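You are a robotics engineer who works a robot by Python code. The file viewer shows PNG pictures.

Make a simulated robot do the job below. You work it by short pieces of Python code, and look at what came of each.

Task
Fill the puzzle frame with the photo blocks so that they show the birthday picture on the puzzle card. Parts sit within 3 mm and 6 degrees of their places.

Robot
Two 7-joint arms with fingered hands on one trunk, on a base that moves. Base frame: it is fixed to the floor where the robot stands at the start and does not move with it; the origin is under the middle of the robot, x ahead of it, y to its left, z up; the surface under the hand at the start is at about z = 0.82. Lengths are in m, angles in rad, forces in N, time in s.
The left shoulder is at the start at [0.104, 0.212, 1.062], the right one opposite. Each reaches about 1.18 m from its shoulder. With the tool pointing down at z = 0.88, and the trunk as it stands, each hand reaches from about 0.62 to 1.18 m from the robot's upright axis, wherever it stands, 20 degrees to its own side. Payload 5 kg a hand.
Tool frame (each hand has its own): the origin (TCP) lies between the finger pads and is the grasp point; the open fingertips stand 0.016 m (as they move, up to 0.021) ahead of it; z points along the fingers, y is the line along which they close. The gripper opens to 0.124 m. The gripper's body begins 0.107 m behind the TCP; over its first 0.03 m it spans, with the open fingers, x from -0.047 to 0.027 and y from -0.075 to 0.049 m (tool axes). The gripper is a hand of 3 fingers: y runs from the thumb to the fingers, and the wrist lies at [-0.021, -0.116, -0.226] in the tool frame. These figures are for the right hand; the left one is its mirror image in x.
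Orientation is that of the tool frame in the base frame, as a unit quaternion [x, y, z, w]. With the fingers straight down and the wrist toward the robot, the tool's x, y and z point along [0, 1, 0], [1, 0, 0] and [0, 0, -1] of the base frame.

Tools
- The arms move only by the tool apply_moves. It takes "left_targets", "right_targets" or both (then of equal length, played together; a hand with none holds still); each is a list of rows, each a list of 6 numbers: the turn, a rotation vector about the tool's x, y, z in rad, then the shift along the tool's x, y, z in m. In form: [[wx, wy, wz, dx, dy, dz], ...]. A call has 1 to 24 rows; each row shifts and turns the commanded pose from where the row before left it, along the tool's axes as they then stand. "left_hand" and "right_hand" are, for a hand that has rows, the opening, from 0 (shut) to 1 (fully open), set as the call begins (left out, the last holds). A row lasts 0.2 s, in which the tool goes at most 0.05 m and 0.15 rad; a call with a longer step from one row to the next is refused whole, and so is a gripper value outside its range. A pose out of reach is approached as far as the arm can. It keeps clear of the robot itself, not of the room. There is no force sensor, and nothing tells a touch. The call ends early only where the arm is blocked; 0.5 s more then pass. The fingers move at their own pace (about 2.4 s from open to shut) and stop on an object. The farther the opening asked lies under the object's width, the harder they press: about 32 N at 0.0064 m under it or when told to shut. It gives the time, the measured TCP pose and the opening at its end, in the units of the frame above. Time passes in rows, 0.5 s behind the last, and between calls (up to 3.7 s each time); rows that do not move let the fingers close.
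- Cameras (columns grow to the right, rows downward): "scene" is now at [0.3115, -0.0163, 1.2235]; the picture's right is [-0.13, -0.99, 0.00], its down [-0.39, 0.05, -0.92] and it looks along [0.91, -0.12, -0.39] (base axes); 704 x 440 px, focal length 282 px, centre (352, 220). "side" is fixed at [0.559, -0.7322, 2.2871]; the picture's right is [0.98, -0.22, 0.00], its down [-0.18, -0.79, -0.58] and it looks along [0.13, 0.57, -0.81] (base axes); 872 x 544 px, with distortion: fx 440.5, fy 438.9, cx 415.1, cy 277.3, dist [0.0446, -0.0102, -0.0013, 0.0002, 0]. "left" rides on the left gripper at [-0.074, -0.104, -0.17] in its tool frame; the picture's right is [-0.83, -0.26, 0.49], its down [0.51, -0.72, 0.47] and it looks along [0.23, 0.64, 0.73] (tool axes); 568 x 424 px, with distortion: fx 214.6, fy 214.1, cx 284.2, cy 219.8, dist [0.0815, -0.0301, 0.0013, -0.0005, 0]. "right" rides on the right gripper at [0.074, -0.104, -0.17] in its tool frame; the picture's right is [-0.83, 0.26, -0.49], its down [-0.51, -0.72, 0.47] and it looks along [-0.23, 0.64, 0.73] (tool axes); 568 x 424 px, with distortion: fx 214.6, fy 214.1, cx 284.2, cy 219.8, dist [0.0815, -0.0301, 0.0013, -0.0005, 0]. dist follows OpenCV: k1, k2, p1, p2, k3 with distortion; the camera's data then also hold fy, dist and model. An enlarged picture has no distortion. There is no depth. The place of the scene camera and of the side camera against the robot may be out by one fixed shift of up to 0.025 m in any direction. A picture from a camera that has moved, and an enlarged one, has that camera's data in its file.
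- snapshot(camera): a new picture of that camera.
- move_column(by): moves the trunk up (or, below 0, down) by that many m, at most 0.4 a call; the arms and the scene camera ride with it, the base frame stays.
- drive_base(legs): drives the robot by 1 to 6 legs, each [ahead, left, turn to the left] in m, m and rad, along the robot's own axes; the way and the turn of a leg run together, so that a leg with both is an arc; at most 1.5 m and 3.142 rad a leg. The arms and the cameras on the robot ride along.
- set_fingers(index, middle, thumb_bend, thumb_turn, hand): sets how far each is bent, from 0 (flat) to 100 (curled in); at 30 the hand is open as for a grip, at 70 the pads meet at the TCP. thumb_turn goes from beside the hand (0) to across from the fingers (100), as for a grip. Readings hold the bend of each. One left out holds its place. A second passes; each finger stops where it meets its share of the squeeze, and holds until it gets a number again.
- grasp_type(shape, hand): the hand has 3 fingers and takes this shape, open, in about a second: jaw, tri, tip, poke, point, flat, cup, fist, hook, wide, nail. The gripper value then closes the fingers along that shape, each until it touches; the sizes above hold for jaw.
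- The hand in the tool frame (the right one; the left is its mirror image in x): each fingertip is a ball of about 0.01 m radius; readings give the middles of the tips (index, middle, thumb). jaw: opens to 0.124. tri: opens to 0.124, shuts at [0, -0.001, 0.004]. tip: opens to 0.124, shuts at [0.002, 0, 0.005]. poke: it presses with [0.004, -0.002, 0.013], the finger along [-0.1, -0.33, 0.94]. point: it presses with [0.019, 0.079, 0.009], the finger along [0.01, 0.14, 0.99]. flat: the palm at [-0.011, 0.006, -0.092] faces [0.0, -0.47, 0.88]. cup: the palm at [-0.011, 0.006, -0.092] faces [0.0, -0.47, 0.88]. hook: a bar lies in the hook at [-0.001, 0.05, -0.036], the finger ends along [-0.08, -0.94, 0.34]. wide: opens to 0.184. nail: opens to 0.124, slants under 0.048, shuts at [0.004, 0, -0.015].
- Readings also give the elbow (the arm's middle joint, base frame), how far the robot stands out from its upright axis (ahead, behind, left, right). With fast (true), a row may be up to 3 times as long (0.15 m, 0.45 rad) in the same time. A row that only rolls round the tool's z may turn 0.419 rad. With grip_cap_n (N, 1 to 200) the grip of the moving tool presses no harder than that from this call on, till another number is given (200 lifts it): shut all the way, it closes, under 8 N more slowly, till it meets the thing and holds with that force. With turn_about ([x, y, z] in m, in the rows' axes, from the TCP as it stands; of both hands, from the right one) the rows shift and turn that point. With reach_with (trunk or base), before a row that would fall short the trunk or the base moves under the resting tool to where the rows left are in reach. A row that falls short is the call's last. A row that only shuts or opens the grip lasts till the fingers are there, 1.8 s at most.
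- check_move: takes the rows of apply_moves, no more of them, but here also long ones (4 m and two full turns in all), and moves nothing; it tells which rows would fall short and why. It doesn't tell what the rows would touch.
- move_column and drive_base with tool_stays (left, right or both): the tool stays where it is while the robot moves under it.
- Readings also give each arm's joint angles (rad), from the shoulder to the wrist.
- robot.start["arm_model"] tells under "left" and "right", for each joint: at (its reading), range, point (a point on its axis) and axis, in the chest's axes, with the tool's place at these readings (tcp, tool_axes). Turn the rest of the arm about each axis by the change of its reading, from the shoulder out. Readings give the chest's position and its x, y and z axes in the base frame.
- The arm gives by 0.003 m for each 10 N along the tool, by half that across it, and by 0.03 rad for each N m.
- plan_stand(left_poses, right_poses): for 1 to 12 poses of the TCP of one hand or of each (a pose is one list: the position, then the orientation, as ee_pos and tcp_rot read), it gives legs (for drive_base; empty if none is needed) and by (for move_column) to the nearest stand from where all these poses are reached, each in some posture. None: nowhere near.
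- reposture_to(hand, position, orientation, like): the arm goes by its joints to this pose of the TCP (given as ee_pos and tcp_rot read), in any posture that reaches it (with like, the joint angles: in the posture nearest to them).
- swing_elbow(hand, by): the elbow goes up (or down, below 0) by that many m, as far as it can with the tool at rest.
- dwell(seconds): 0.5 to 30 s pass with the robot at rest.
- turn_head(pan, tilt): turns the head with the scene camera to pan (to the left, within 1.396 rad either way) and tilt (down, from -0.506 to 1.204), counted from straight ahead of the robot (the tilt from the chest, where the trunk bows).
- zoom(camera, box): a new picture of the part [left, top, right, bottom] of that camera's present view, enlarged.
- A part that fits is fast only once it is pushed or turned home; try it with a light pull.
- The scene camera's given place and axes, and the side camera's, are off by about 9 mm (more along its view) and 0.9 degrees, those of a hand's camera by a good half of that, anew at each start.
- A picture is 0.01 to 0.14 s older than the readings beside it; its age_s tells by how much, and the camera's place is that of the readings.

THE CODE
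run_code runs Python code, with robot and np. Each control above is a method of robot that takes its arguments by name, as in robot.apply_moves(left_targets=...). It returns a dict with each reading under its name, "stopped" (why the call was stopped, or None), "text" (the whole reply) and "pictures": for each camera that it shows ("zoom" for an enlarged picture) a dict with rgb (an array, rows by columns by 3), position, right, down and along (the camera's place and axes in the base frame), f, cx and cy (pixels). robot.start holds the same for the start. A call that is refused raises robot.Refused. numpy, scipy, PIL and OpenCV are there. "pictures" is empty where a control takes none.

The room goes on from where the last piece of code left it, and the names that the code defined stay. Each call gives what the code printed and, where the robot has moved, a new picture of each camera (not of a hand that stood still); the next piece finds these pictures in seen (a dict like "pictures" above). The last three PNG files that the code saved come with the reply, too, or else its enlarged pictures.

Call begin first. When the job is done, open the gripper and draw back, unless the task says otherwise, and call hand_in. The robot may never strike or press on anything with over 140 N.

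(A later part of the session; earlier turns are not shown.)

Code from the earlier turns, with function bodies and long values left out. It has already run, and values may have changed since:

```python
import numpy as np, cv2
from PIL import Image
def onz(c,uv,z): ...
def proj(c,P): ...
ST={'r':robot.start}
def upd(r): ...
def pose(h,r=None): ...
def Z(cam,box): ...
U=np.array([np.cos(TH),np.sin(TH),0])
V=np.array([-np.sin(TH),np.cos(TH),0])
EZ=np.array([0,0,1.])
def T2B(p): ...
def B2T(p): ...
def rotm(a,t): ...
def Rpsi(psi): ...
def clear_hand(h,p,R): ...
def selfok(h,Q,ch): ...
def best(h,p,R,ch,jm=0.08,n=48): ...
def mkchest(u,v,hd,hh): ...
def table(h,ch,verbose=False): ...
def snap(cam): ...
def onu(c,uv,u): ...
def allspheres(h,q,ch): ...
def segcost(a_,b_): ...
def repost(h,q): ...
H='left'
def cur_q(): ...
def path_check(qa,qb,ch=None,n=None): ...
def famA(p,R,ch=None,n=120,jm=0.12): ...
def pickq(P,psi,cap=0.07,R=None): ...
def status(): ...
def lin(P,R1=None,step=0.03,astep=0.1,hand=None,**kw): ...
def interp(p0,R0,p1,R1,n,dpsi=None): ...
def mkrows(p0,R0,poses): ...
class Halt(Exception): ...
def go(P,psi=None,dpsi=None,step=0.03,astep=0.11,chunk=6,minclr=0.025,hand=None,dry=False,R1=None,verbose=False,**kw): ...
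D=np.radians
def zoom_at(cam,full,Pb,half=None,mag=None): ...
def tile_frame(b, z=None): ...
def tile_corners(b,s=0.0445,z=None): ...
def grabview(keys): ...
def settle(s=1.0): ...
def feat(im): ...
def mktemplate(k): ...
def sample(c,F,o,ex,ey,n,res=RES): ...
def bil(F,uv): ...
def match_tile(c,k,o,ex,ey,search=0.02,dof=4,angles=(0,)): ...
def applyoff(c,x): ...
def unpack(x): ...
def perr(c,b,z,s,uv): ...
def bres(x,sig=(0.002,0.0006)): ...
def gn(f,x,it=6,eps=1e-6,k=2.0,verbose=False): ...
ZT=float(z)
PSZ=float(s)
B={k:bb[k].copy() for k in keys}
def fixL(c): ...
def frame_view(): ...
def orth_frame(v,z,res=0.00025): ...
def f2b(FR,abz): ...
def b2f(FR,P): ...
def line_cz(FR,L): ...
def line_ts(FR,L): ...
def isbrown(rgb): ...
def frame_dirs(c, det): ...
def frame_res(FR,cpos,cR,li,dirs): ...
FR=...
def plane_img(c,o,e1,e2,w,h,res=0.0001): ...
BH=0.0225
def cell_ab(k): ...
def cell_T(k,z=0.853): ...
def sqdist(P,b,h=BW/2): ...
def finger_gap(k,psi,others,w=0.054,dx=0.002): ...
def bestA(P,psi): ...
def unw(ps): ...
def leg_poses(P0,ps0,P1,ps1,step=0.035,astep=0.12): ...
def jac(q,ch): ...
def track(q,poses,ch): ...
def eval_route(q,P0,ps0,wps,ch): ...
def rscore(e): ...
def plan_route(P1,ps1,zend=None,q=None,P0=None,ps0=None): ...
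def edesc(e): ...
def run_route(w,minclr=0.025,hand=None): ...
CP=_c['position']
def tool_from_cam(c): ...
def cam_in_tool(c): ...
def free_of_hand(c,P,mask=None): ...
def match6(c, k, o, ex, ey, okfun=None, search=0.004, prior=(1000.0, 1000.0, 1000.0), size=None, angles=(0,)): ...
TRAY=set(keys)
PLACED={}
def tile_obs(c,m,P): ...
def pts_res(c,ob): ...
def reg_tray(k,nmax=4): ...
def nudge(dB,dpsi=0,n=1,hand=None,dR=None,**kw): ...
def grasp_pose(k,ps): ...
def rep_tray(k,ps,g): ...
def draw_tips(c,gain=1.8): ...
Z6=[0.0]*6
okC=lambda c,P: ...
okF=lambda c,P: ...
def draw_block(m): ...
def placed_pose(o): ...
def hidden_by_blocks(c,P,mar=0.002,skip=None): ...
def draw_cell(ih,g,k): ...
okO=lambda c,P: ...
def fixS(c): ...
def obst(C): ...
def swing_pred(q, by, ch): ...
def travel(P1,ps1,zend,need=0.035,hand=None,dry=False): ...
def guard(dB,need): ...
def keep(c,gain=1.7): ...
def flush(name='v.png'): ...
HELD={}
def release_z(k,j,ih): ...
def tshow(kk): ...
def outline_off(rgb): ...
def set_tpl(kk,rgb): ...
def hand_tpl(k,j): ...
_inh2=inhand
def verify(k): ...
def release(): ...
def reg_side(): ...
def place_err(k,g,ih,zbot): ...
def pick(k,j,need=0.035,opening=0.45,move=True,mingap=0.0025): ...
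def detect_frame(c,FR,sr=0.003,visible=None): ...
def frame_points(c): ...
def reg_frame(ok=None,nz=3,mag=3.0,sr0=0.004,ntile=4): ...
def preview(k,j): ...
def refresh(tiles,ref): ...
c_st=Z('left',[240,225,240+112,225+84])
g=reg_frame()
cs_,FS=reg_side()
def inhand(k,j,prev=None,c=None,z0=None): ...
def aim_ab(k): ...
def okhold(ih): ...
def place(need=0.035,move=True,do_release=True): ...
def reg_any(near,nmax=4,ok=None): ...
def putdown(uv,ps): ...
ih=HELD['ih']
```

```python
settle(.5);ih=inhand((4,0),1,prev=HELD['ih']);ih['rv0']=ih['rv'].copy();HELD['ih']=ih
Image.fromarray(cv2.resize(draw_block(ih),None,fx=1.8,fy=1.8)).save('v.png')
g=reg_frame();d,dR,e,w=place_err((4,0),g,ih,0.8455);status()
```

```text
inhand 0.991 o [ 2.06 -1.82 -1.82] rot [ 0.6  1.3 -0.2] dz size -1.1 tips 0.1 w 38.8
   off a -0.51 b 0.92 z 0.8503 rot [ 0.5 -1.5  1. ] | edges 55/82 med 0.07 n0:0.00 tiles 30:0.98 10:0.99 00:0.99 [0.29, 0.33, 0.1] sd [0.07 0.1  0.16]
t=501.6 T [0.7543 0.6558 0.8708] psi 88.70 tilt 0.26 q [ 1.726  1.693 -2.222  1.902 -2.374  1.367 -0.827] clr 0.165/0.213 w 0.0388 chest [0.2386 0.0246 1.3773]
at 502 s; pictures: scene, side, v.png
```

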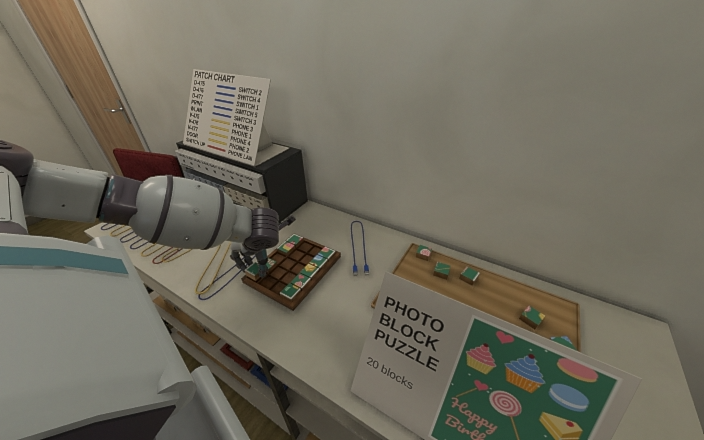

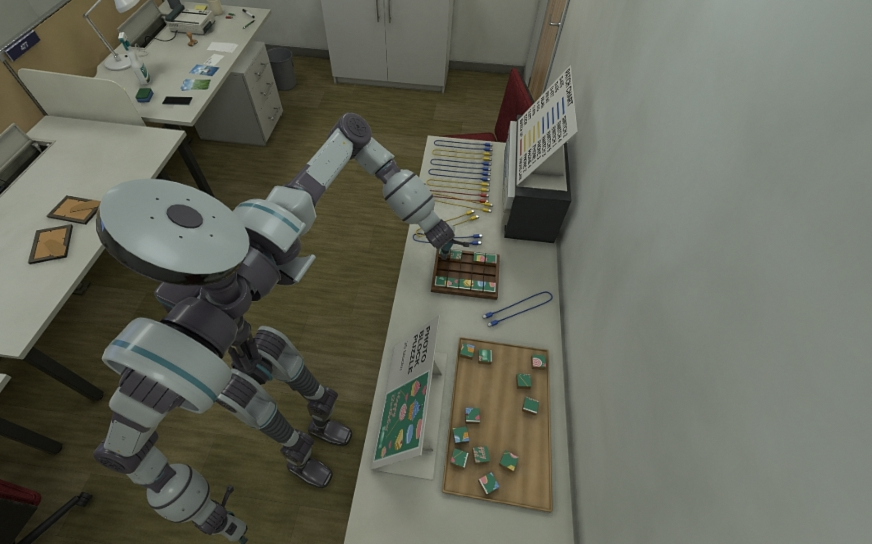

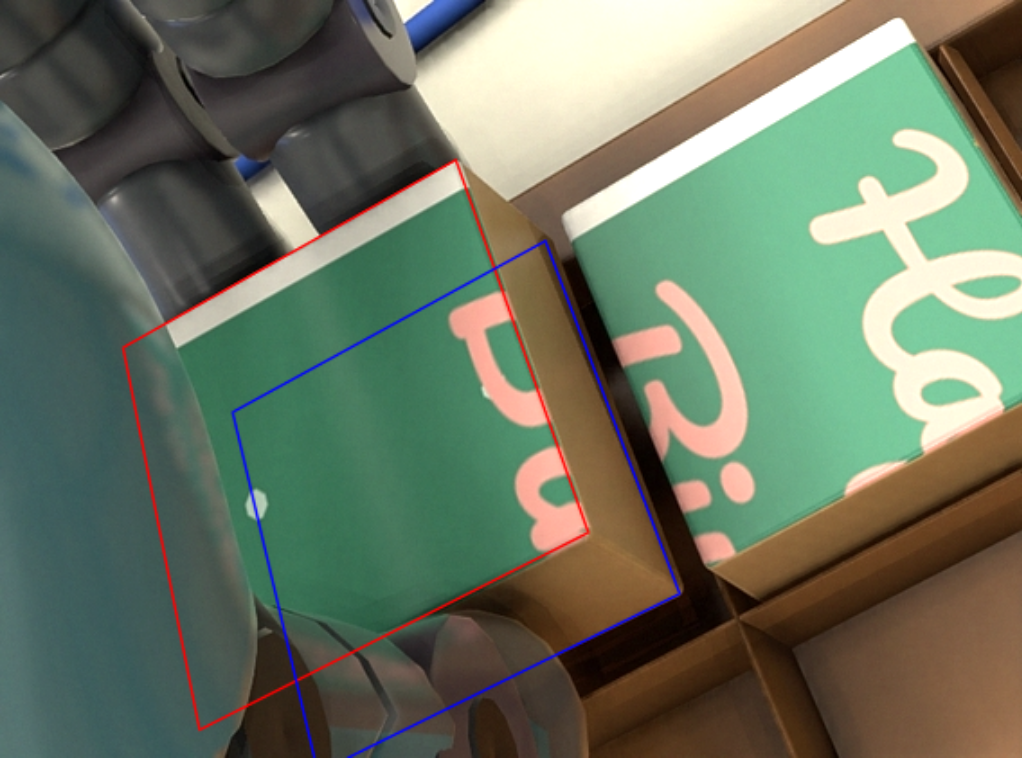

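```python
def okhold(ih): return ih['score']>0.9 and abs(ih['rv']).max()<5 and abs(ih['rv']-ih['rv0'])[:2].max()<3.0 and abs(ih['drift'])<0.003
def place(need=0.035,move=True,do_release=True):
    k,j,ih=HELD['k'],HELD['j'],HELD['ih'];ps=unw(j*np.pi/2+FR[2]);R=Rpsi(ps);print('PLACE',k,'psi %.0f'%np.degrees(ps))
    P=B2T(T2B(cell_T(k))-R@ih['o']);P[2]=0.895
    if move: travel(P,ps,0.858,need)
    settle(.7);ih=HELD['ih']=inhand(k,j,prev=ih)
    if not okhold(ih):raise Halt('block slipped')
    zr,drop=release_z(k,j,ih);print('   release at %.4f'%zr,'next to a neighbour' if drop else 'deep')
    near=any((k[0]+a,k[1]+b) in PLACED for a in(-1,0,1) for b in(-1,0,1))
    stages=([0.858] if near else [0.851])+([zr] if drop else [0.845])
    g=reg_frame()
    for si,zs in enumerate(stages):
        d,dR,e,w=place_err(k,g,ih,zs)
        if max(g['sd'][:2])>0.6 or np.linalg.norm(d[:2])>0.008:raise Halt('frame not registered')
        guard(d,need-0.008)
        nudge(d,dR=dR if abs(w).max()>0.4 else None,n=3 if abs(d[2])>.006 else 2);settle(.5)
        tol=0.0012 if si==0 else (0.0005 if drop else 0.0006)
        for it in range(8):
            g=reg_frame()
            if si>0: ih=HELD['ih']=inhand(k,j,prev=ih)
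            d,dR,e,w=place_err(k,g,ih,zs)
            if not okhold(ih):nudge([0,0,0.012],n=2);raise Halt('block slipped')
            if max(abs(e[:2]))<tol and abs(w[2])<0.7 and (abs(d[2])<0.0012 or si==0):break
            nudge(d*.7,dR=dR if abs(w).max()>0.5 else None,n=2);settle(.5)
        else: raise Halt('could not align')
    if not drop:
        rv=ih['rv'].copy();dr=ih['drift'];d,dR,e,w=place_err(k,g,ih,max(zr,0.8385));nudge(d*[.7,.7,1],n=3);settle(.5)
        g=reg_frame();ih2=inhand(k,j,prev=ih);d,dR,e,w=place_err(k,g,ih2,zr)
        if abs(ih2['rv']-rv)[:2].max()>3.0 or ih2['drift']-dr<-0.0013 or e[2]>0.8412 or ih2['score']<0.9:
            keep(ih2['c']);nudge([0,0,0.012],n=2);HELD['ih']=ih2;raise Halt('block touched something; lifted again')
        ih=HELD['ih']=ih2
    keep(draw_cell(ih,g,k));status()
    if do_release: release()
try:
    place(move=False,do_release=False)
finally: flush()
```

```text
PLACE (4, 0) psi 90
inhand 0.990 o [ 2.05 -1.67 -1.91] rot [1.1 1.4 0.3] dz size -1.5 tips -0.1 w 39.2
   release at 0.8391 deep
   off a -0.48 b 0.82 z 0.8504 rot [ 1.  -1.6  1.4] | edges 55/84 med 0.07 n0:0.00 tiles 30:0.98 10:0.99 00:0.99 [0.27, 0.3, 0.08] sd [0.07 0.1  0.15]
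   off a -0.54 b -0.89 z 0.8581 rot [0.  0.1 0.1] | edges 77/73 med 0.06 n0:0.00 tiles 30:0.98 10:0.99 00:0.99 [0.25, 0.32, 0.09] sd [0.07 0.1  0.16]
inhand 0.990 o [ 1.58 -1.91 -1.57] rot [-0.4  1.7 -1.1] dz size -0.1 tips 0.6 w 36.7
   off a 1.31 b 0.32 z 0.8445 rot [-1.4 -0.2 -1.3] | edges 62/71 med 0.07 n0:0.00 tiles 30:0.98 10:0.99 00:0.99 [0.25, 0.3, 0.07] sd [0.06 0.1  0.15]
inhand 0.991 o [ 2.19 -1.96 -1.86] rot [ 0.5  2.  -0.1] dz size -1.2 tips -0.0 w 37.0
   off a -0.54 b 0.09 z 0.8451 rot [ 0.7 -0.4  0.7] | edges 52/75 med 0.05 n0:0.00 tiles 30:0.98 10:0.99 00:0.99 [0.26, 0.3, 0.08] sd [0.06 0.1  0.17]
inhand 0.991 o [ 1.95 -1.89 -1.67] rot [ 0.   3.2 -0.4] dz size -1.0 tips 0.7 w 37.8
   off a -1.19 b 0.08 z 0.8398 rot [ 0.1 -1.6  0.4] | edges 47/82 med 0.07 n0:0.00 tiles 30:0.98 10:0.99 00:0.99 [0.29, 0.34, 0.11] sd [0.06 0.1  0.16]
t=508.1 T [0.7545 0.6555 0.8601] psi 88.92 tilt 1.64 q [ 1.651  1.662 -2.224  1.881 -2.389  1.318 -0.761] clr 0.155/0.214 w 0.0378 chest [0.2323 0.026  1.3829]
at 508 s; pictures: scene, left, side, v.png
```

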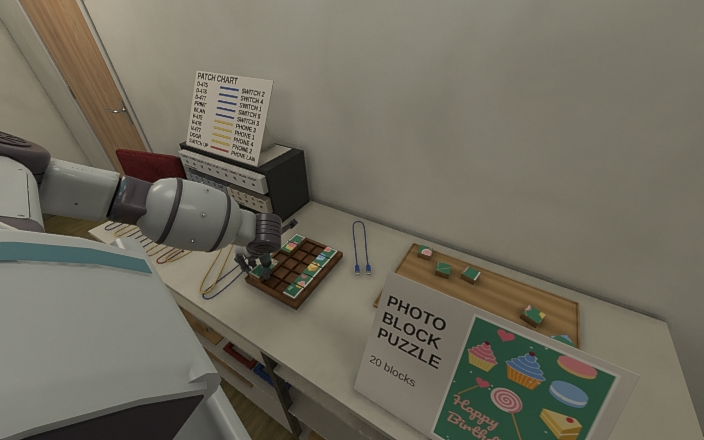

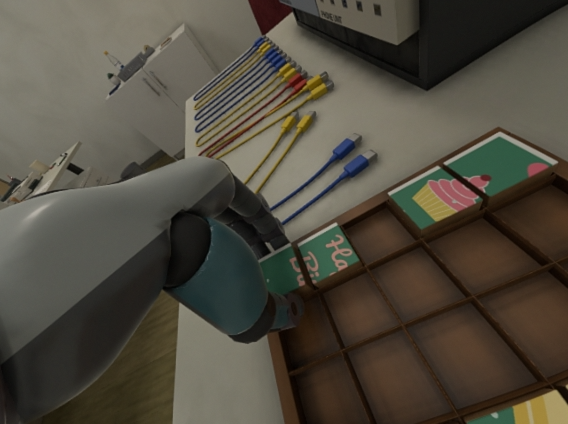

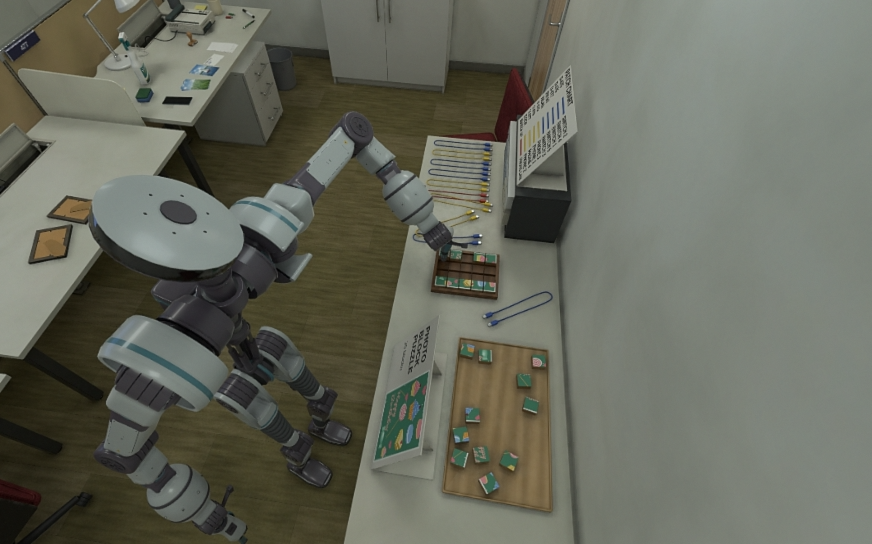

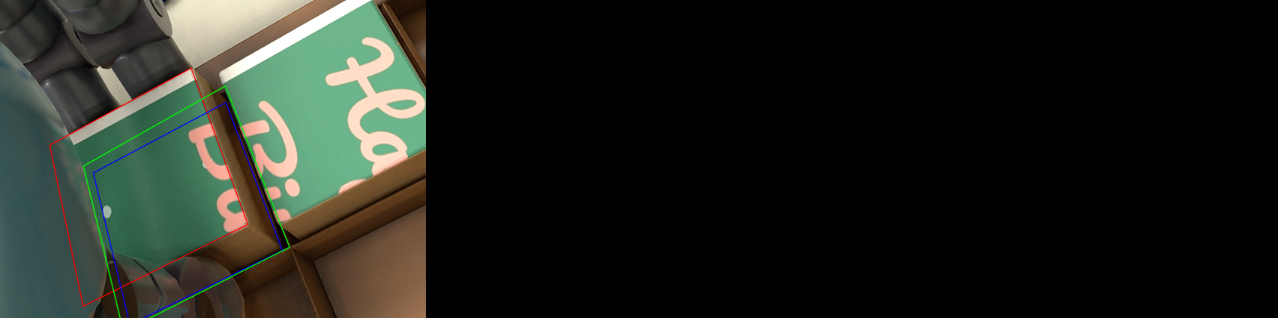

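```python
sc=snap('scene');P=T2B(cell_T((4,0),0.85))[None]
c=zoom_at('scene',sc,P,mag=6);uv=proj(c,P)[0].astype(int)
a_=cv2.resize(np.clip(c['rgb'][max(0,uv[1]-100):uv[1]+100,uv[0]-130:uv[0]+130]*2.4,0,255).astype(np.uint8),(650,500),interpolation=cv2.INTER_CUBIC)
c=fixS(zoom_at('side',fixS(snap('side')),P,mag=6));uv=proj(c,P)[0].astype(int)
b_=cv2.resize(np.clip(c['rgb'][uv[1]-80:uv[1]+80,uv[0]-104:uv[0]+104]*2.2,0,255).astype(np.uint8),(650,500),interpolation=cv2.INTER_CUBIC)
Image.fromarray(np.hstack([a_,b_])).save('v.png')
```

```text
at 508 s; pictures: v.png
```

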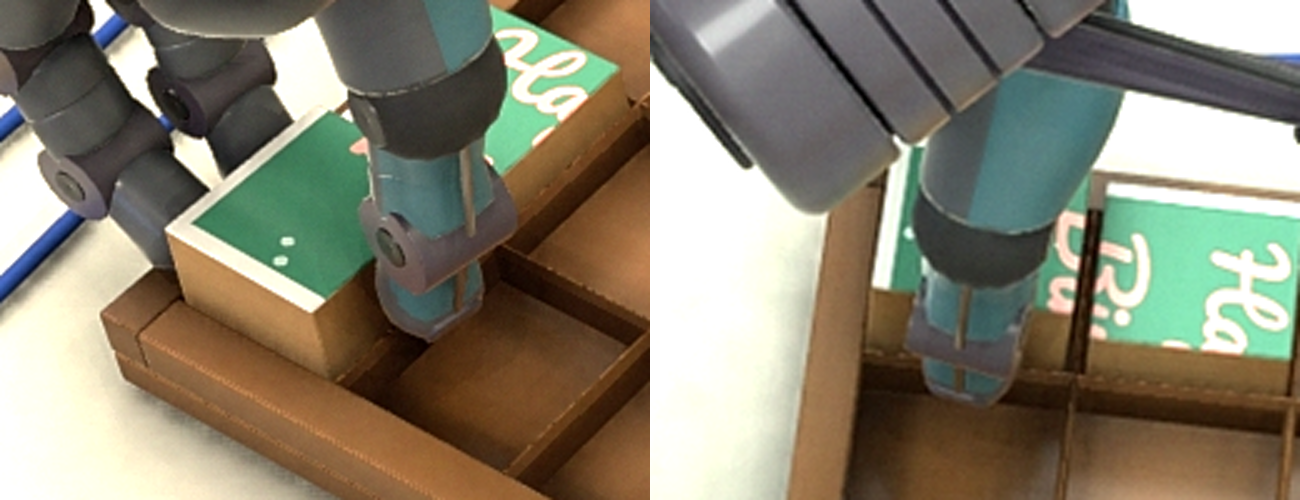

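```python
try: release()
finally: flush()
status()
for k_,j_ in (((0,1),2),((0,2),0),((0,2),3),((4,1),0),((4,1),3),((4,2),0),((4,2),3)):preview(k_,j_)
```

```text
edges 131/120 med 0.04 n0:0.00 tiles 30:0.98 10:0.99 00:0.99 [0.17, 0.2, 0.06] sd [0.14 0.18 0.16]
   placed (4, 0) score 0.990 vis 0.82 off [-0.1 -0.7] z 0.8562 rot [-0.61 -0.56  0.2 ]
t=512.6 T [0.7558 0.656  0.9534] psi 88.92 tilt 1.67 q [ 1.735  1.824 -2.005  2.019 -2.347  1.499 -0.949] clr 0.247/0.213 w 0.0574 chest [0.2429 0.0245 1.3725]
PREVIEW (0, 1) 96>180 [(13, (1, 2)), (52, (3, 1)), (72, (2, 0))]
route swing -0.06 arm 0.047 hand 0.078 jm 0.20 dq 0.09 q6 1.62 q4 1.46 n 30 qend [ 1.67  0.35 -2.14  1.46 -1.62  1.62 -0.07] [((0.76, 0.66, 1.03), 89), ((0.9, 0.4, 1.03), 92), ((0.91, 0.0, 1.03), 96), ((0.91, 0.0, 0.9), 96)]
   place arm 0.064 hand 0.081 jm 0.24 dq 0.09 q6 1.65 q4 0.82 n 24 qend [ 1.58  1.01 -2.15  0.82 -1.13  1.65 -0.04]
PREVIEW (0, 2) 214>0 [(23, (2, 2)), (37, (3, 1)), (47, (2, 0))]
route swing 0 arm 0.060 hand 0.082 jm 0.21 dq 0.12 q6 1.33 q4 0.68 n 40 qend [ 1.48  0.14 -1.83  0.68 -0.86  1.35  1.22] [((0.9, 0.4, 0.95), 214), ((0.97, -0.19, 0.95), 214), ((0.97, -0.19, 0.9), 214)]
   place arm 0.067 hand 0.099 jm 0.20 dq 0.21 q6 0.38 q4 0.84 n 60 qend [ 1.79  1.53 -2.27  1.63 -2.23  0.38 -2.26]
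PREVIEW (0, 2) 124>270 [(9, (3, 1)), (33, (2, 0)), (36, (2, 2))]
route swing -0.03 arm 0.034 hand 0.040 jm 0.13 dq 0.19 q6 1.62 q4 0.35 n 35 qend [ 1.47 -0.22 -2.07  0.35 -1.33  1.82 -0.15] [((0.76, 0.66, 0.95), 124), ((0.97, -0.19, 0.95), 124), ((0.97, -0.19, 0.9), 124)]
   place arm 0.050 hand 0.078 jm 0.13 dq 0.14 q6 1.15 q4 0.63 n 34 qend [ 1.52  1.26 -2.02  1.02 -0.53  1.15  1.15]
PREVIEW (4, 1) 78>0 [(12, (3, 2)), (88, (2, 1)), (124, (2, 2))]
route swing 0 arm 0.085 hand 0.040 jm 0.30 dq 0.09 q6 1.55 q4 1.04 n 27 qend [ 1.54  0.38 -1.92  1.04 -1.99  1.58 -0.73] [((0.97, 0.33, 0.95), 89), ((0.97, 0.33, 0.95), 78), ((1.09, 0.06, 0.95), 78), ((1.09, 0.06, 0.9), 78)]
   place arm 0.064 hand 0.040 jm 0.25 dq 0.16 q6 0.44 q4 1.16 n 29 qend [ 1.88  1.99 -2.31  1.92 -2.28  0.44 -2.53]
PREVIEW (4, 1) -12>270 [(42, (3, 2)), (123, (2, 1)), (124, (0, 1))]
route swing 0 arm 0.064 hand 0.049 jm 0.35 dq 0.14 q6 0.69 q4 1.44 n 28 qend [ 1.55  0.73 -1.94  1.44 -2.37  0.73 -1.87] [((0.97, 0.33, 0.95), -12), ((1.09, 0.06, 0.95), -12), ((1.09, 0.06, 0.9), -12)]
   place arm 0.061 hand 0.049 jm 0.15 dq 0.14 q6 0.80 q4 1.46 n 48 qend [ 1.4   1.65 -1.93  1.46 -0.67  1.03  1.12]
PREVIEW (4, 2) 183>0 [(-7, (1, 1)), (81, (3, 2)), (114, (2, 1))]
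route swing 0 arm 0.085 hand 0.087 jm 0.20 dq 0.15 q6 1.59 q4 1.22 n 18 qend [ 1.51  0.77 -1.86  1.22 -1.14  1.59  0.67] [((0.94, 0.22, 0.95), 183), ((0.94, 0.22, 0.9), 183)]
   place arm 0.078 hand 0.088 jm 0.20 dq 0.18 q6 0.44 q4 1.32 n 34 qend [ 1.71  1.91 -2.24  2.   -2.57  0.44 -2.14]
PREVIEW (4, 2) 93>270 [(14, (1, 1)), (95, (3, 2)), (141, (2, 1))]
route swing -0.06 arm 0.055 hand 0.101 jm 0.16 dq 0.09 q6 1.52 q4 1.62 n 24 qend [ 1.75  0.7  -2.25  1.62 -1.8   1.52 -0.26] [((0.76, 0.66, 1.03), 89), ((0.76, 0.66, 1.03), 93), ((0.94, 0.22, 1.03), 93), ((0.94, 0.22, 0.9), 93)]
   place arm 0.086 hand 0.109 jm 0.26 dq 0.08 q6 1.00 q4 1.42 n 32 qend [ 1.84  1.68 -2.3   1.57 -0.8   1.    1.26]
at 513 s; pictures: scene, left, side, v.png
```

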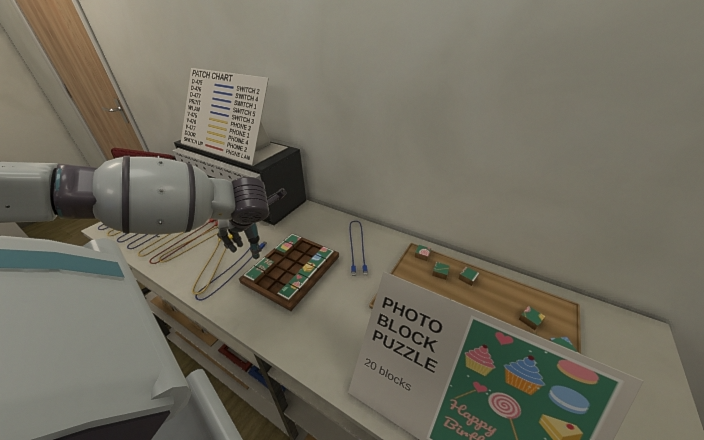

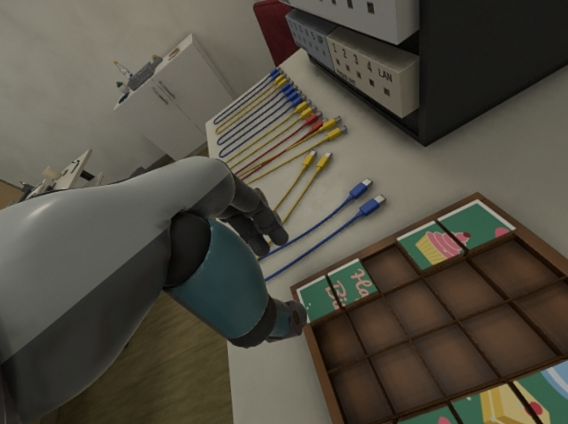

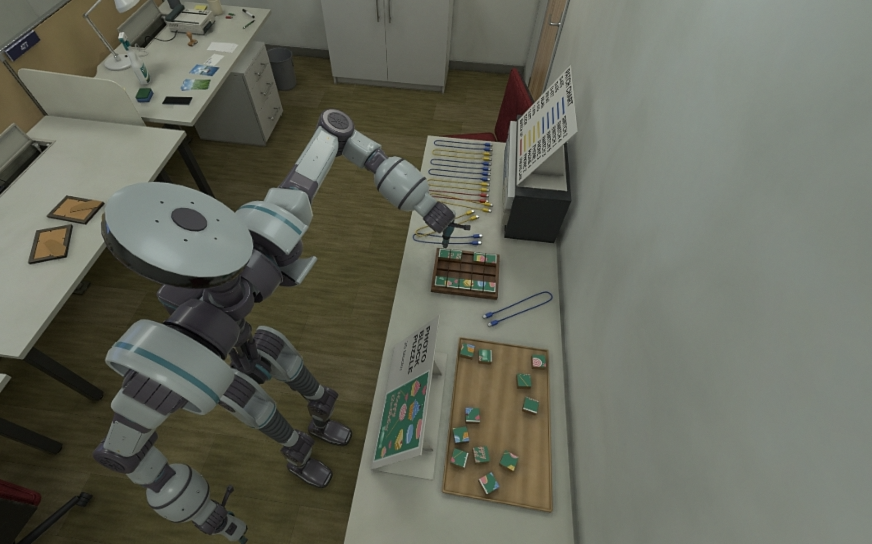

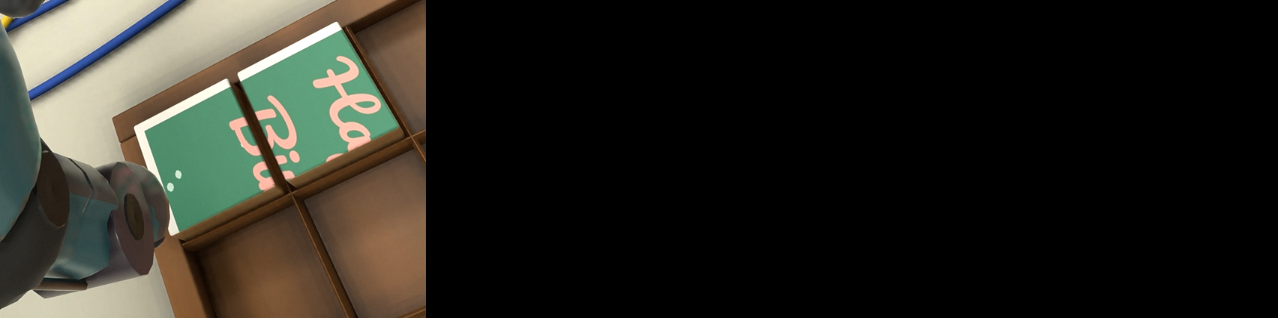

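```python
try:
    pick((0,1),2);place()
    pick((0,2),0);place()
finally: flush()
```

```text
PICK (0, 1) psi 96 gaps [(13, (1, 2)), (52, (3, 1)), (72, (2, 0))]
route swing -0.06 arm 0.048 hand 0.080 jm 0.19 dq 0.09 q6 1.62 q4 1.45 n 30 qend [ 1.68  0.35 -2.15  1.45 -1.62  1.62 -0.08] [((0.76, 0.66, 1.03), 89), ((0.9, 0.4, 1.03), 96), ((0.91, 0.0, 1.03), 96), ((0.91, 0.0, 0.9), 96)]
  after swing arm 0.048 hand 0.080 jm 0.20 dq 0.09 q6 1.61 q4 1.45 n 30 qend [ 1.67  0.35 -2.15  1.45 -1.62  1.61 -0.08]
01:0.99 41:0.99 42:0.98 32:0.99 rms 0.05 true-read [0.4 1.2 2.4] to go [  0.2  -1.8 -45.9] rot [ 0.21  0.07 -0.07] tgt [-0.001 -0.039]
01:0.99 41:0.99 42:0.98 rms 0.05 true-read [1.1 1.5 2.7] to go [ -1.4   0.5 -20.8] rot [ 0.22  0.07 -0.04] tgt [ 0.0094 -0.0438]
01:1.00 41:0.99 42:0.97 rms 0.04 true-read [ 0.3 -0.3  1.9] to go [-0.4  0.3 -0.4] rot [ 0.2   0.1  -0.05] tgt [-0.011  -0.0214]
t=527.5 T [0.9091 0.0046 0.849 ] psi 95.90 tilt 0.23 q [ 1.688  0.356 -2.14   1.47  -1.62   1.62  -0.068] clr 0.049/0.080 w 0.0573 chest [0.2473 0.024  1.3705]
inhand 0.993 o [ 2.51 -0.86 -1.21] rot [-0.5  0.1  0.3] dz size 0.0 tips -0.3 w 39.7
inhand 0.994 o [ 2.1  -0.56 -1.28] rot [-0.1  0.1 -0.8] dz size -0.4 tips -0.4 w 40.7
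PLACE (0, 1) psi 180
route swing 0 arm 0.066 hand 0.083 jm 0.24 dq 0.09 q6 1.65 q4 0.85 n 24 qend [ 1.6   1.03 -2.15  0.85 -1.14  1.65 -0.03] [((0.91, 0.0, 0.95), 96), ((0.97, 0.33, 0.95), 138), ((0.94, 0.61, 0.95), 180), ((0.94, 0.61, 0.9), 180)]
inhand 0.993 o [ 2.31 -0.69 -0.98] rot [-0.7  0.6 -0.3] dz size 0.1 tips 0.8 w 40.0
   release at 0.8381 deep
   off a -1.83 b -1.44 z 0.8737 rot [ 0.7 -0.6 -0.6] | edges 24/25 med 0.03 n9:-0.28 tiles 00:0.99 10:0.99 30:0.97 40:0.97 [0.08, 0.14, 0.12, 0.03] sd [0.21 0.13 0.41]
   off a 0.71 b -0.14 z 0.8586 rot [-0.2 -0.1 -0.1] | edges 20/36 med 0.03 n8:-0.27 tiles 00:0.98 10:0.99 30:0.97 40:0.97 [0.11, 0.18, 0.06, 0.02] sd [0.22 0.1  0.39]
inhand 0.994 o [ 2.31 -0.7  -0.98] rot [-0.6  0.6 -0.3] dz size 0.0 tips 0.8 w 40.0
   off a -0.54 b 0.39 z 0.8458 rot [-0.1 -0.  -0.1] | edges 21/29 med 0.03 n8:-0.25 tiles 00:0.98 10:0.99 30:0.97 40:0.97 [0.07, 0.21, 0.07, 0.09] sd [0.23 0.09 0.38]
inhand 0.994 o [ 2.22 -0.82 -1.2 ] rot [-0.5  0.6 -0.4] dz size -0.2 tips -0.1 w 40.0
   off a 0.40 b -0.42 z 0.8391 rot [-0.2  0.2 -0.2] | edges 24/30 med 0.05 n11:-0.25 tiles 00:0.98 10:0.99 30:0.97 40:0.96 [0.12, 0.2, 0.13, 0.08] sd [0.23 0.09 0.37]
t=546.2 T [0.9413 0.6067 0.8597] psi 179.57 tilt 1.04 q [ 1.616  1.04  -2.161  0.873 -1.154  1.637 -0.019] clr 0.100/0.092 w 0.04 chest [0.2458 0.0223 1.3707]
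   edges 39/63 med 0.03 n5:-0.27 tiles 00:0.98 10:0.99 30:0.98 40:0.97 [0.08, 0.08, 0.12, 0.02] sd [0.15 0.2  0.34]
   placed (0, 1) score 0.995 vis 0.86 off [-0.27 -0.27] z 0.8529 rot [-0.89 -0.2  -0.31]
PICK (0, 2) psi 214 gaps [(23, (2, 2)), (37, (3, 1)), (47, (2, 0))]
route swing 0 arm 0.068 hand 0.082 jm 0.24 dq 0.13 q6 1.27 q4 0.73 n 28 qend [ 1.54  0.15 -1.96  0.73 -0.73  1.3   1.21] [((0.9, 0.4, 0.95), 214), ((0.96, -0.19, 0.95), 214), ((0.96, -0.19, 0.9), 214)]
02:0.99 31:0.99 20:0.98 12:0.99 rms 0.03 true-read [0.3 2.2 1.4] to go [  1.6  -0.8 -45.1] rot [ 0.33 -0.39 -0.36] tgt [-0.0004  0.0137]
02:0.99 31:0.99 20:0.98 rms 0.04 true-read [ 0.7  2.3 -0.5] to go [ -1.5  -0.9 -22.4] rot [0.11 0.04 0.18] tgt [-0.0169  0.0148]
02:1.00 31:0.99 20:0.98 rms 0.05 true-read [0.1 2.  0.6] to go [ 1.  -0.6  0.1] rot [0.09 0.03 0.16] tgt [-0.0193  0.0013]
t=563.3 T [ 0.9632 -0.1879  0.8499] psi -145.75 tilt 0.26 q [ 1.525  0.147 -1.93   0.733 -0.756  1.306  1.211] clr 0.073/0.126 w 0.0543 chest [0.2454 0.023  1.3709]
inhand 0.992 o [ 3.62  0.23 -1.43] rot [ 0.6 -1.4 -0.2] dz size 0.0 tips 0.7 w 40.0
inhand 0.994 o [ 3.71  0.13 -1.4 ] rot [ 0.7 -2.6 -0.2] dz size -0.1 tips 0.9 w 39.7
PLACE (0, 2) psi -0
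route swing -0.03 arm 0.068 hand 0.102 jm 0.17 dq 0.21 q6 0.39 q4 0.87 n 60 qend [ 1.68  1.54 -2.15  1.64 -2.24  0.39 -2.26] [((0.96, -0.19, 0.95), 214), ((0.94, 0.55, 0.95), 214), ((0.94, 0.55, 0.95), 0), ((0.94, 0.55, 0.9), 0)]
  after swing arm 0.069 hand 0.102 jm 0.19 dq 0.21 q6 0.39 q4 0.88 n 60 qend [ 1.74  1.54 -2.2   1.64 -2.24  0.39 -2.26]
inhand 0.998 o [ 3.7  -0.07 -1.48] rot [ 0.9 -1.7 -0.2] dz size -0.1 tips 0.6 w 40.7
   release at 0.8391 deep
   off a -0.70 b -0.31 z 0.8743 rot [ 1.8 -1.  -0.3] | edges 25/13 med 0.05 n0:0.00 tiles 03:0.99 13:0.99 23:0.99 10:0.99 [0.02, 0.05, 0.12, 0.2] sd [0.11 0.12 0.21]
   off a -0.39 b -1.07 z 0.8580 rot [-0.  0.  0.] | edges 18/8 med 0.07 n0:0.00 tiles 13:0.99 03:1.00 23:0.99 10:0.98 [0.02, 0.02, 0.1, 0.28] sd [0.09 0.11 0.19]
inhand 0.997 o [ 3.54 -0.13 -1.46] rot [ 0.8 -1.7 -0.1] dz size -0.1 tips 0.7 w 40.7
   off a 0.91 b -0.45 z 0.8454 rot [0.1 0.1 0.1] | edges 18/7 med 0.07 n0:0.00 tiles 13:0.99 03:1.00 10:0.98 23:0.99 [0.05, 0.02, 0.19, 0.12] sd [0.08 0.1  0.18]
inhand 0.997 o [ 3.54 -0.14 -1.47] rot [ 0.9 -1.7 -0.2] dz size -0.2 tips 0.7 w 40.7
   off a -0.62 b 0.20 z 0.8443 rot [0.  0.  0.1] | edges 18/8 med 0.09 n0:0.00 tiles 03:1.00 13:0.99 10:0.98 23:0.99 [0.03, 0.05, 0.23, 0.09] sd [0.08 0.1  0.17]
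inhand 0.997 o [ 3.54 -0.14 -1.46] rot [ 0.9 -1.7 -0.2] dz size -0.2 tips 0.7 w 40.7
   off a 0.34 b 0.78 z 0.8452 rot [-0.   0.1  0.1] | edges 18/8 med 0.07 n0:0.00 tiles 13:0.99 03:1.00 10:0.98 23:0.99 [0.02, 0.06, 0.27, 0.09] sd [0.08 0.1  0.17]
inhand 0.998 o [ 3.54 -0.14 -1.47] rot [ 0.9 -1.7 -0.2] dz size -0.2 tips 0.7 w 40.7
   off a 0.02 b -0.76 z 0.8449 rot [0.  0.1 0.1] | edges 18/8 med 0.08 n0:0.00 tiles 03:1.00 13:0.99 10:0.98 23:0.99 [0.03, 0.05, 0.22, 0.09] sd [0.08 0.1  0.18]
inhand 0.997 o [ 3.54 -0.13 -1.46] rot [ 0.8 -1.7 -0.2] dz size -0.1 tips 0.7 w 40.7
   off a 0.89 b -0.23 z 0.8448 rot [0.  0.1 0.1] | edges 18/7 med 0.08 n0:0.00 tiles 03:1.00 13:0.99 10:0.98 23:0.99 [0.03, 0.05, 0.17, 0.11] sd [0.08 0.1  0.18]
inhand 0.997 o [ 3.54 -0.14 -1.47] rot [ 0.9 -1.7 -0.2] dz size -0.2 tips 0.7 w 40.7
   off a -0.55 b 0.26 z 0.8446 rot [0.  0.  0.1] | edges 18/8 med 0.09 n0:0.00 tiles 03:1.00 13:0.99 10:0.98 23:0.99 [0.02, 0.04, 0.22, 0.12] sd [0.08 0.1  0.17]
inhand 0.997 o [ 3.56 -0.18 -1.54] rot [ 0.9 -1.4 -0.4] dz size -0.2 tips 0.4 w 40.7
   off a -0.34 b -0.62 z 0.8392 rot [-0.3  0.2 -0.1] | edges 18/8 med 0.08 n0:0.00 tiles 03:1.00 13:0.99 10:0.98 23:0.99 [0.03, 0.06, 0.27, 0.12] sd [0.08 0.1  0.17]
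t=598.2 T [0.942  0.5533 0.86  ] psi -0.45 tilt 2.06 q [ 1.583  1.559 -2.009  1.677 -2.327  0.421 -2.21 ] clr 0.150/0.199 w 0.0407 chest [0.2506 0.0217 1.3661]
   edges 45/39 med 0.04 n0:0.00 tiles 03:0.98 13:0.99 23:0.99 10:0.99 [0.03, 0.08, 0.11, 0.22] sd [0.18 0.15 0.22]
   placed (0, 2) score 0.994 vis 0.89 off [-0.61  0.54] z 0.8555 rot [-0.04  0.41  0.17]
at 603 s; pictures: scene, left, side, v.png
```

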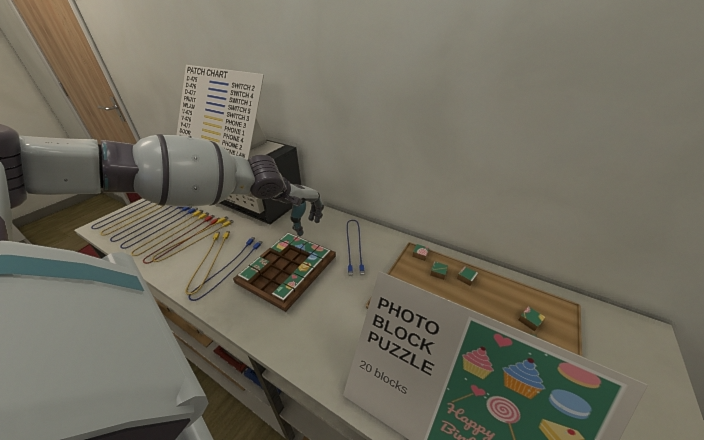

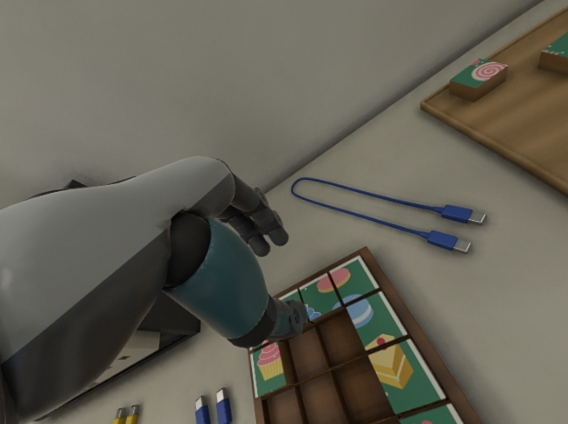

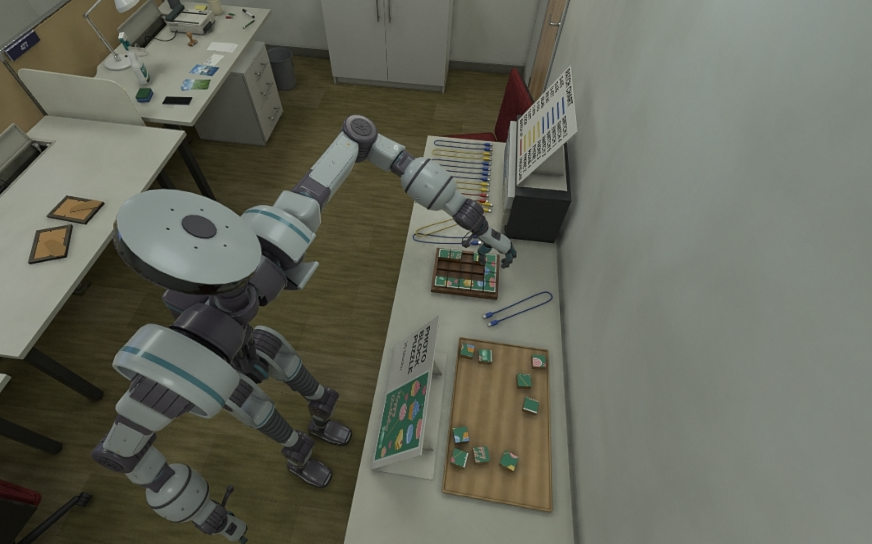

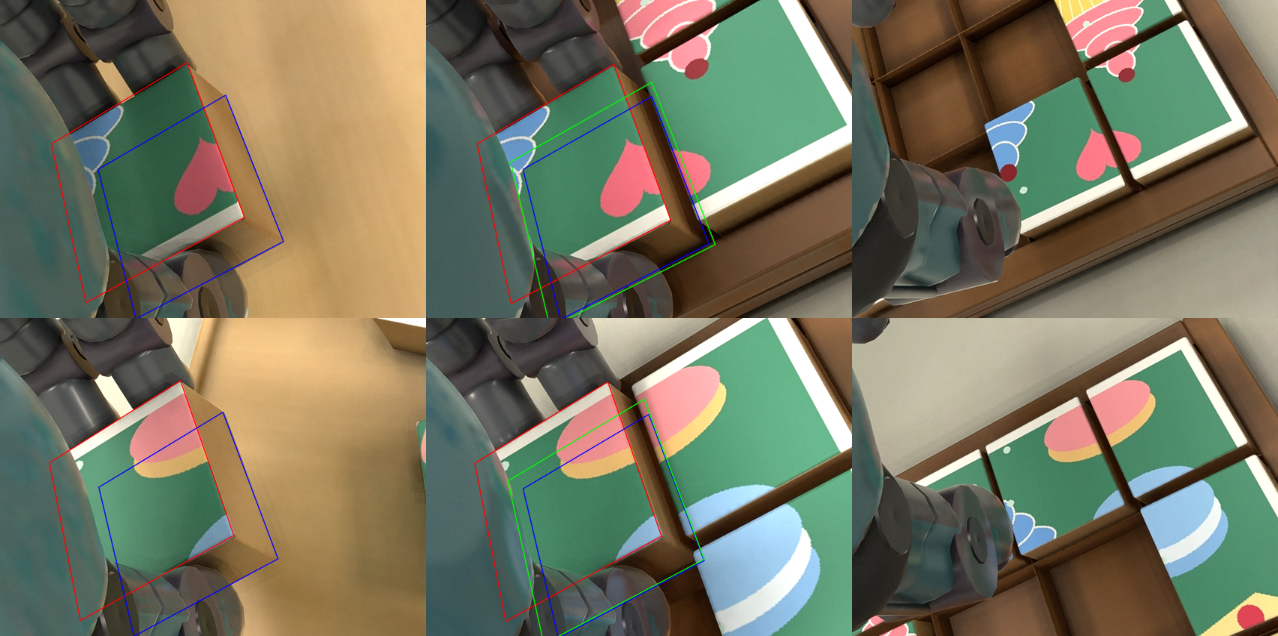

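```python
def place(need=0.035,move=True,do_release=True):
    k,j,ih=HELD['k'],HELD['j'],HELD['ih'];ps=unw(j*np.pi/2+FR[2]);R=Rpsi(ps);print('PLACE',k,'psi %.0f'%np.degrees(ps))
    P=B2T(T2B(cell_T(k))-R@ih['o']);P[2]=0.895
    if move: travel(P,ps,0.858,need)
    settle(.7);ih=HELD['ih']=inhand(k,j,prev=ih)
    if not okhold(ih):raise Halt('block slipped')
    zr,drop=release_z(k,j,ih);print('   release at %.4f'%zr,'next to a neighbour' if drop else 'deep')
    near=any((k[0]+a,k[1]+b) in PLACED for a in(-1,0,1) for b in(-1,0,1))
    stages=([0.858] if near else [0.851])+([zr] if drop else [0.845])
    g=reg_frame()
    for si,zs in enumerate(stages):
        d,dR,e,w=place_err(k,g,ih,zs)
        if max(g['sd'][:2])>0.6 or np.linalg.norm(d[:2])>0.008:raise Halt('frame not registered')
        guard(d,need-0.008)
        nudge(d*([.7,.7,1] if si else 1),dR=dR if abs(w).max()>0.4 else None,n=3 if abs(d[2])>.006 else 2);settle(.5)
        tol=0.0012 if si==0 else (0.0005 if drop else 0.0007)
        for it in range(14):
            g=reg_frame()
            if si>0 and it%2==0: ih=HELD['ih']=inhand(k,j,prev=ih)
            d,dR,e,w=place_err(k,g,ih,zs)
            if not okhold(ih):nudge([0,0,0.012],n=2);raise Halt('block slipped')
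            if max(abs(e[:2]))<tol and abs(w[2])<0.7 and (abs(d[2])<0.0012 or si==0):break
            nudge(d*(.7 if it==0 else .45),dR=dR if abs(w).max()>0.5 else None,n=2);settle(.5)
        else: raise Halt('could not align')
    if not drop:
        rv=ih['rv'].copy();dr=ih['drift'];d,dR,e,w=place_err(k,g,ih,max(zr,0.8385));nudge(d*[.5,.5,1],n=3);settle(.5)
        g=reg_frame();ih2=inhand(k,j,prev=ih);d,dR,e,w=place_err(k,g,ih2,zr)
        if abs(ih2['rv']-rv)[:2].max()>3.0 or ih2['drift']-dr<-0.0013 or e[2]>0.8412 or ih2['score']<0.9:
            keep(ih2['c']);nudge([0,0,0.012],n=2);HELD['ih']=ih2;raise Halt('block touched something; lifted again')
        ih=HELD['ih']=ih2
    else: ih=HELD['ih']=inhand(k,j,prev=ih)
    keep(draw_cell(ih,g,k));status()
    if do_release: release()
try:
    pick((4,1),0);place()
    pick((1,1),2);place(do_release=False)
    sc=snap('scene');keep(zoom_at('scene',sc,T2B(cell_T((1,1),0.86))[None],mag=6),2.2)
finally: flush()
```

```text
PICK (4, 1) psi 78 gaps [(12, (3, 2)), (88, (2, 1)), (124, (2, 2))]
route swing 0 arm 0.072 hand 0.038 jm 0.22 dq 0.18 q6 0.66 q4 1.11 n 31 qend [ 1.53  0.43 -1.78  1.11 -2.09  1.66 -0.74] [((0.94, 0.55, 0.95), 78), ((1.09, 0.06, 0.95), 78), ((1.09, 0.06, 0.9), 78)]
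41:0.99 rms 0.05 true-read [-2.1 -1.1  1.5] to go [  1.8   0.7 -45.4] rot [ 0.08 -0.1   0.13] tgt [ 0.0021 -0.0079]
41:0.98 rms 0.06 true-read [-1.9  0.5  1.6] to go [  0.8   0.2 -21.2] rot [ 0.09 -0.14  0.14] tgt [ 0.0011 -0.0124]
41:0.99 rms 0.04 true-read [-0.6 -0.2  2. ] to go [1.3 0.1 0.3] rot [ 0.08 -0.06  0.11] tgt [ 0.0011 -0.0064]
t=618.0 T [1.093  0.0627 0.8483] psi 77.97 tilt 0.00 q [ 1.471  0.408 -1.751  1.058 -2.121  1.655 -0.766] clr 0.066/0.039 w 0.0558 chest [0.2463 0.023  1.3704]
inhand 0.986 o [ 1.12 -0.07 -1.9 ] rot [ 0.4 -0.6 -1.1] dz size 0.0 tips -0.7 w 41.2
inhand 0.986 o [ 1.12 -0.08 -1.9 ] rot [ 0.4 -0.6 -1.1] dz size -0.0 tips -0.7 w 41.2
PLACE (4, 1) psi -0
route swing 0 arm 0.064 hand 0.038 jm 0.22 dq 0.16 q6 0.36 q4 1.16 n 29 qend [ 1.71  1.94 -2.21  1.92 -2.36  0.36 -2.38] [((1.09, 0.06, 0.95), 78), ((0.97, 0.33, 0.95), 0), ((0.75, 0.6, 0.95), 0), ((0.75, 0.6, 0.9), 0)]
inhand 0.987 o [ 0.88 -0.52 -1.74] rot [-0.7 -0.9 -2.3] dz size 0.5 tips -0.3 w 40.2
   release at 0.8387 deep
   off a 0.83 b -0.32 z 0.8724 rot [ 0.7  0.7 -2.1] | edges 46/83 med 0.03 n16:0.03 tiles 43:0.97 33:0.99 23:0.98 13:0.99 [0.04, 0.05, 0.02, 0.06] sd [0.14 0.11 0.25]
   off a -0.33 b -0.11 z 0.8585 rot [ 0.2  0.3 -0.3] | edges 31/61 med 0.04 n13:0.00 tiles 43:0.97 33:0.99 23:0.98 13:0.99 [0.04, 0.04, 0.05, 0.08] sd [0.15 0.1  0.26]
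inhand 0.989 o [ 1.46 -0.33 -1.86] rot [ 0.1 -0.9 -1.2] dz size 0.1 tips -0.6 w 41.0
   off a 0.36 b 1.04 z 0.8454 rot [ 0.1 -0.5  0.7] | edges 40/78 med 0.02 n12:0.04 tiles 43:0.97 33:0.99 23:0.98 13:0.98 [0.02, 0.02, 0.06, 0.06] sd [0.14 0.08 0.24]
   off a -0.28 b -0.47 z 0.8452 rot [ 0.1 -0.5  0.3] | edges 40/70 med 0.02 n12:0.02 tiles 43:0.97 33:0.99 23:0.98 13:0.99 [0.04, 0.04, 0.05, 0.09] sd [0.15 0.08 0.26]
inhand 0.988 o [ 1.49 -0.16 -1.94] rot [ 0.  -1.3 -1.5] dz size 0.1 tips -1.0 w 41.1
   off a -1.02 b -0.15 z 0.8395 rot [ 0.5 -0.5 -0. ] | edges 35/45 med 0.03 n12:0.11 tiles 43:0.97 33:0.99 23:0.98 13:0.98 [0.02, 0.04, 0.06, 0.07] sd [0.17 0.09 0.31]
t=637.8 T [0.7511 0.6037 0.8592] psi -1.73 tilt 0.87 q [ 1.667  1.936 -2.173  1.925 -2.342  0.358 -2.412] clr 0.157/0.239 w 0.0411 chest [0.248  0.0235 1.3709]
   edges 53/76 med 0.05 n17:-0.04 tiles 43:0.97 33:0.99 23:0.98 30:0.99 [0.05, 0.07, 0.03, 0.02] sd [0.18 0.19 0.26]
   placed (4, 1) score 0.983 vis 0.92 off [-0.56  0.09] z 0.8544 rot [-0.24 -0.16  0.01]
PICK (1, 1) psi 264 gaps [(23, (4, 2)), (154, (3, 2)), (206, (2, 1))]
route swing 0 arm 0.092 hand 0.062 jm 0.19 dq 0.17 q6 0.50 q4 1.53 n 56 qend [ 1.53  1.19 -1.93  1.68 -0.97  0.73  1.76] [((0.83, 0.48, 0.95), -2), ((0.83, 0.48, 0.95), 264), ((0.87, 0.23, 0.95), 264), ((0.87, 0.23, 0.9), 264)]
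11:0.99 rms 0.03 true-read [-1.2 -0.8  2.3] to go [ -1.7   2.6 -47.1] rot [ 0.15  0.19 -0.05] tgt [-0.0051  0.0006]
11:0.99 20:0.98 rms 0.05 true-read [ 0.8 -2.   1.7] to go [ -1.1  -0.  -19.7] rot [ 0.04  0.1  -0.01] tgt [-0.0173  0.0065]
11:1.00 20:0.97 rms 0.03 true-read [ 1.9 -2.1  0.9] to go [ 0.4  1.6 -0. ] rot [0.14 0.17 0.03] tgt [-0.0039 -0.0031]
11:1.00 12:0.99 20:0.97 rms 0.03 true-read [1.1 0.1 0.8] to go [-0.7 -0.6 -0.2] rot [0.13 0.21 0.04] tgt [-0.003 -0.004]
t=664.1 T [0.874  0.2301 0.8499] psi -96.36 tilt 0.23 q [ 1.51   1.196 -1.902  1.682 -0.983  0.737  1.765] clr 0.108/0.062 w 0.0536 chest [0.2473 0.0225 1.3695]
inhand 0.993 o [ 0.88 -0.63 -1.45] rot [ 0.8 -0.  -1.2] dz size 0.0 tips -0.6 w 40.5
inhand 0.994 o [ 0.88 -0.63 -1.44] rot [ 0.9 -0.2 -1.3] dz size 0.1 tips -0.6 w 40.5
PLACE (1, 1) psi 180
route swing 0 arm 0.078 hand 0.063 jm 0.20 dq 0.15 q6 0.82 q4 1.06 n 22 qend [ 1.54  1.17 -1.98  1.06 -1.28  1.66  0.08] [((0.87, 0.23, 0.95), 264), ((0.97, 0.33, 0.95), 222), ((0.89, 0.61, 0.95), 180), ((0.89, 0.61, 0.9), 180)]
inhand 0.993 o [ 1.23 -0.72 -0.98] rot [ 0.8 -1.7 -1.1] dz size 0.9 tips 1.0 w 38.4
   release at 0.8505 next to a neighbour
   off a 1.47 b 0.99 z 0.8735 rot [-1.9  0.8 -1.3] | edges 2/28 med 0.02 n0:0.00 tiles 10:0.99 00:0.98 30:0.97 01:0.99 [0.13, 0.1, 0.15, 0.05] sd [0.14 0.11 0.29]
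   off a 1.82 b 0.04 z 0.8578 rot [-0.2 -0.1 -0.3] | edges 1/4 med 0.10 n0:0.00 tiles 10:0.99 00:0.98 30:0.97 03:0.98 [0.13, 0.14, 0.11, 0.04] sd [0.13 0.1  0.23]
   off a -0.01 b 0.14 z 0.8586 rot [-0.1 -0.1 -0.3] | edges 1/6 med 0.08 n0:0.00 tiles 10:0.99 00:0.98 30:0.97 03:0.98 [0.14, 0.11, 0.1, 0.06] sd [0.13 0.1  0.23]
inhand 0.994 o [ 1.21 -0.68 -1.01] rot [ 0.8 -1.8 -1.1] dz size 0.9 tips 1.0 w 38.3
   off a 0.33 b -0.19 z 0.8515 rot [-0.3  0.2 -0.3] | edges 0/5 med 0.06 n0:0.00 tiles 00:0.98 10:0.99 30:0.97 03:0.98 [0.09, 0.09, 0.08, 0.03] sd [0.13 0.1  0.23]
inhand 0.994 o [ 1.21 -0.68 -1.01] rot [ 0.8 -1.8 -1.1] dz size 0.8 tips 1.0 w 38.3
t=680.3 T [0.8944 0.6065 0.8724] psi 178.89 tilt 1.78 q [ 1.545  1.189 -1.943  1.068 -1.285  1.702  0.049] clr 0.126/0.087 w 0.0383 chest [0.2452 0.0233 1.3705]
at 680 s; pictures: scene, left, side, v.png
```

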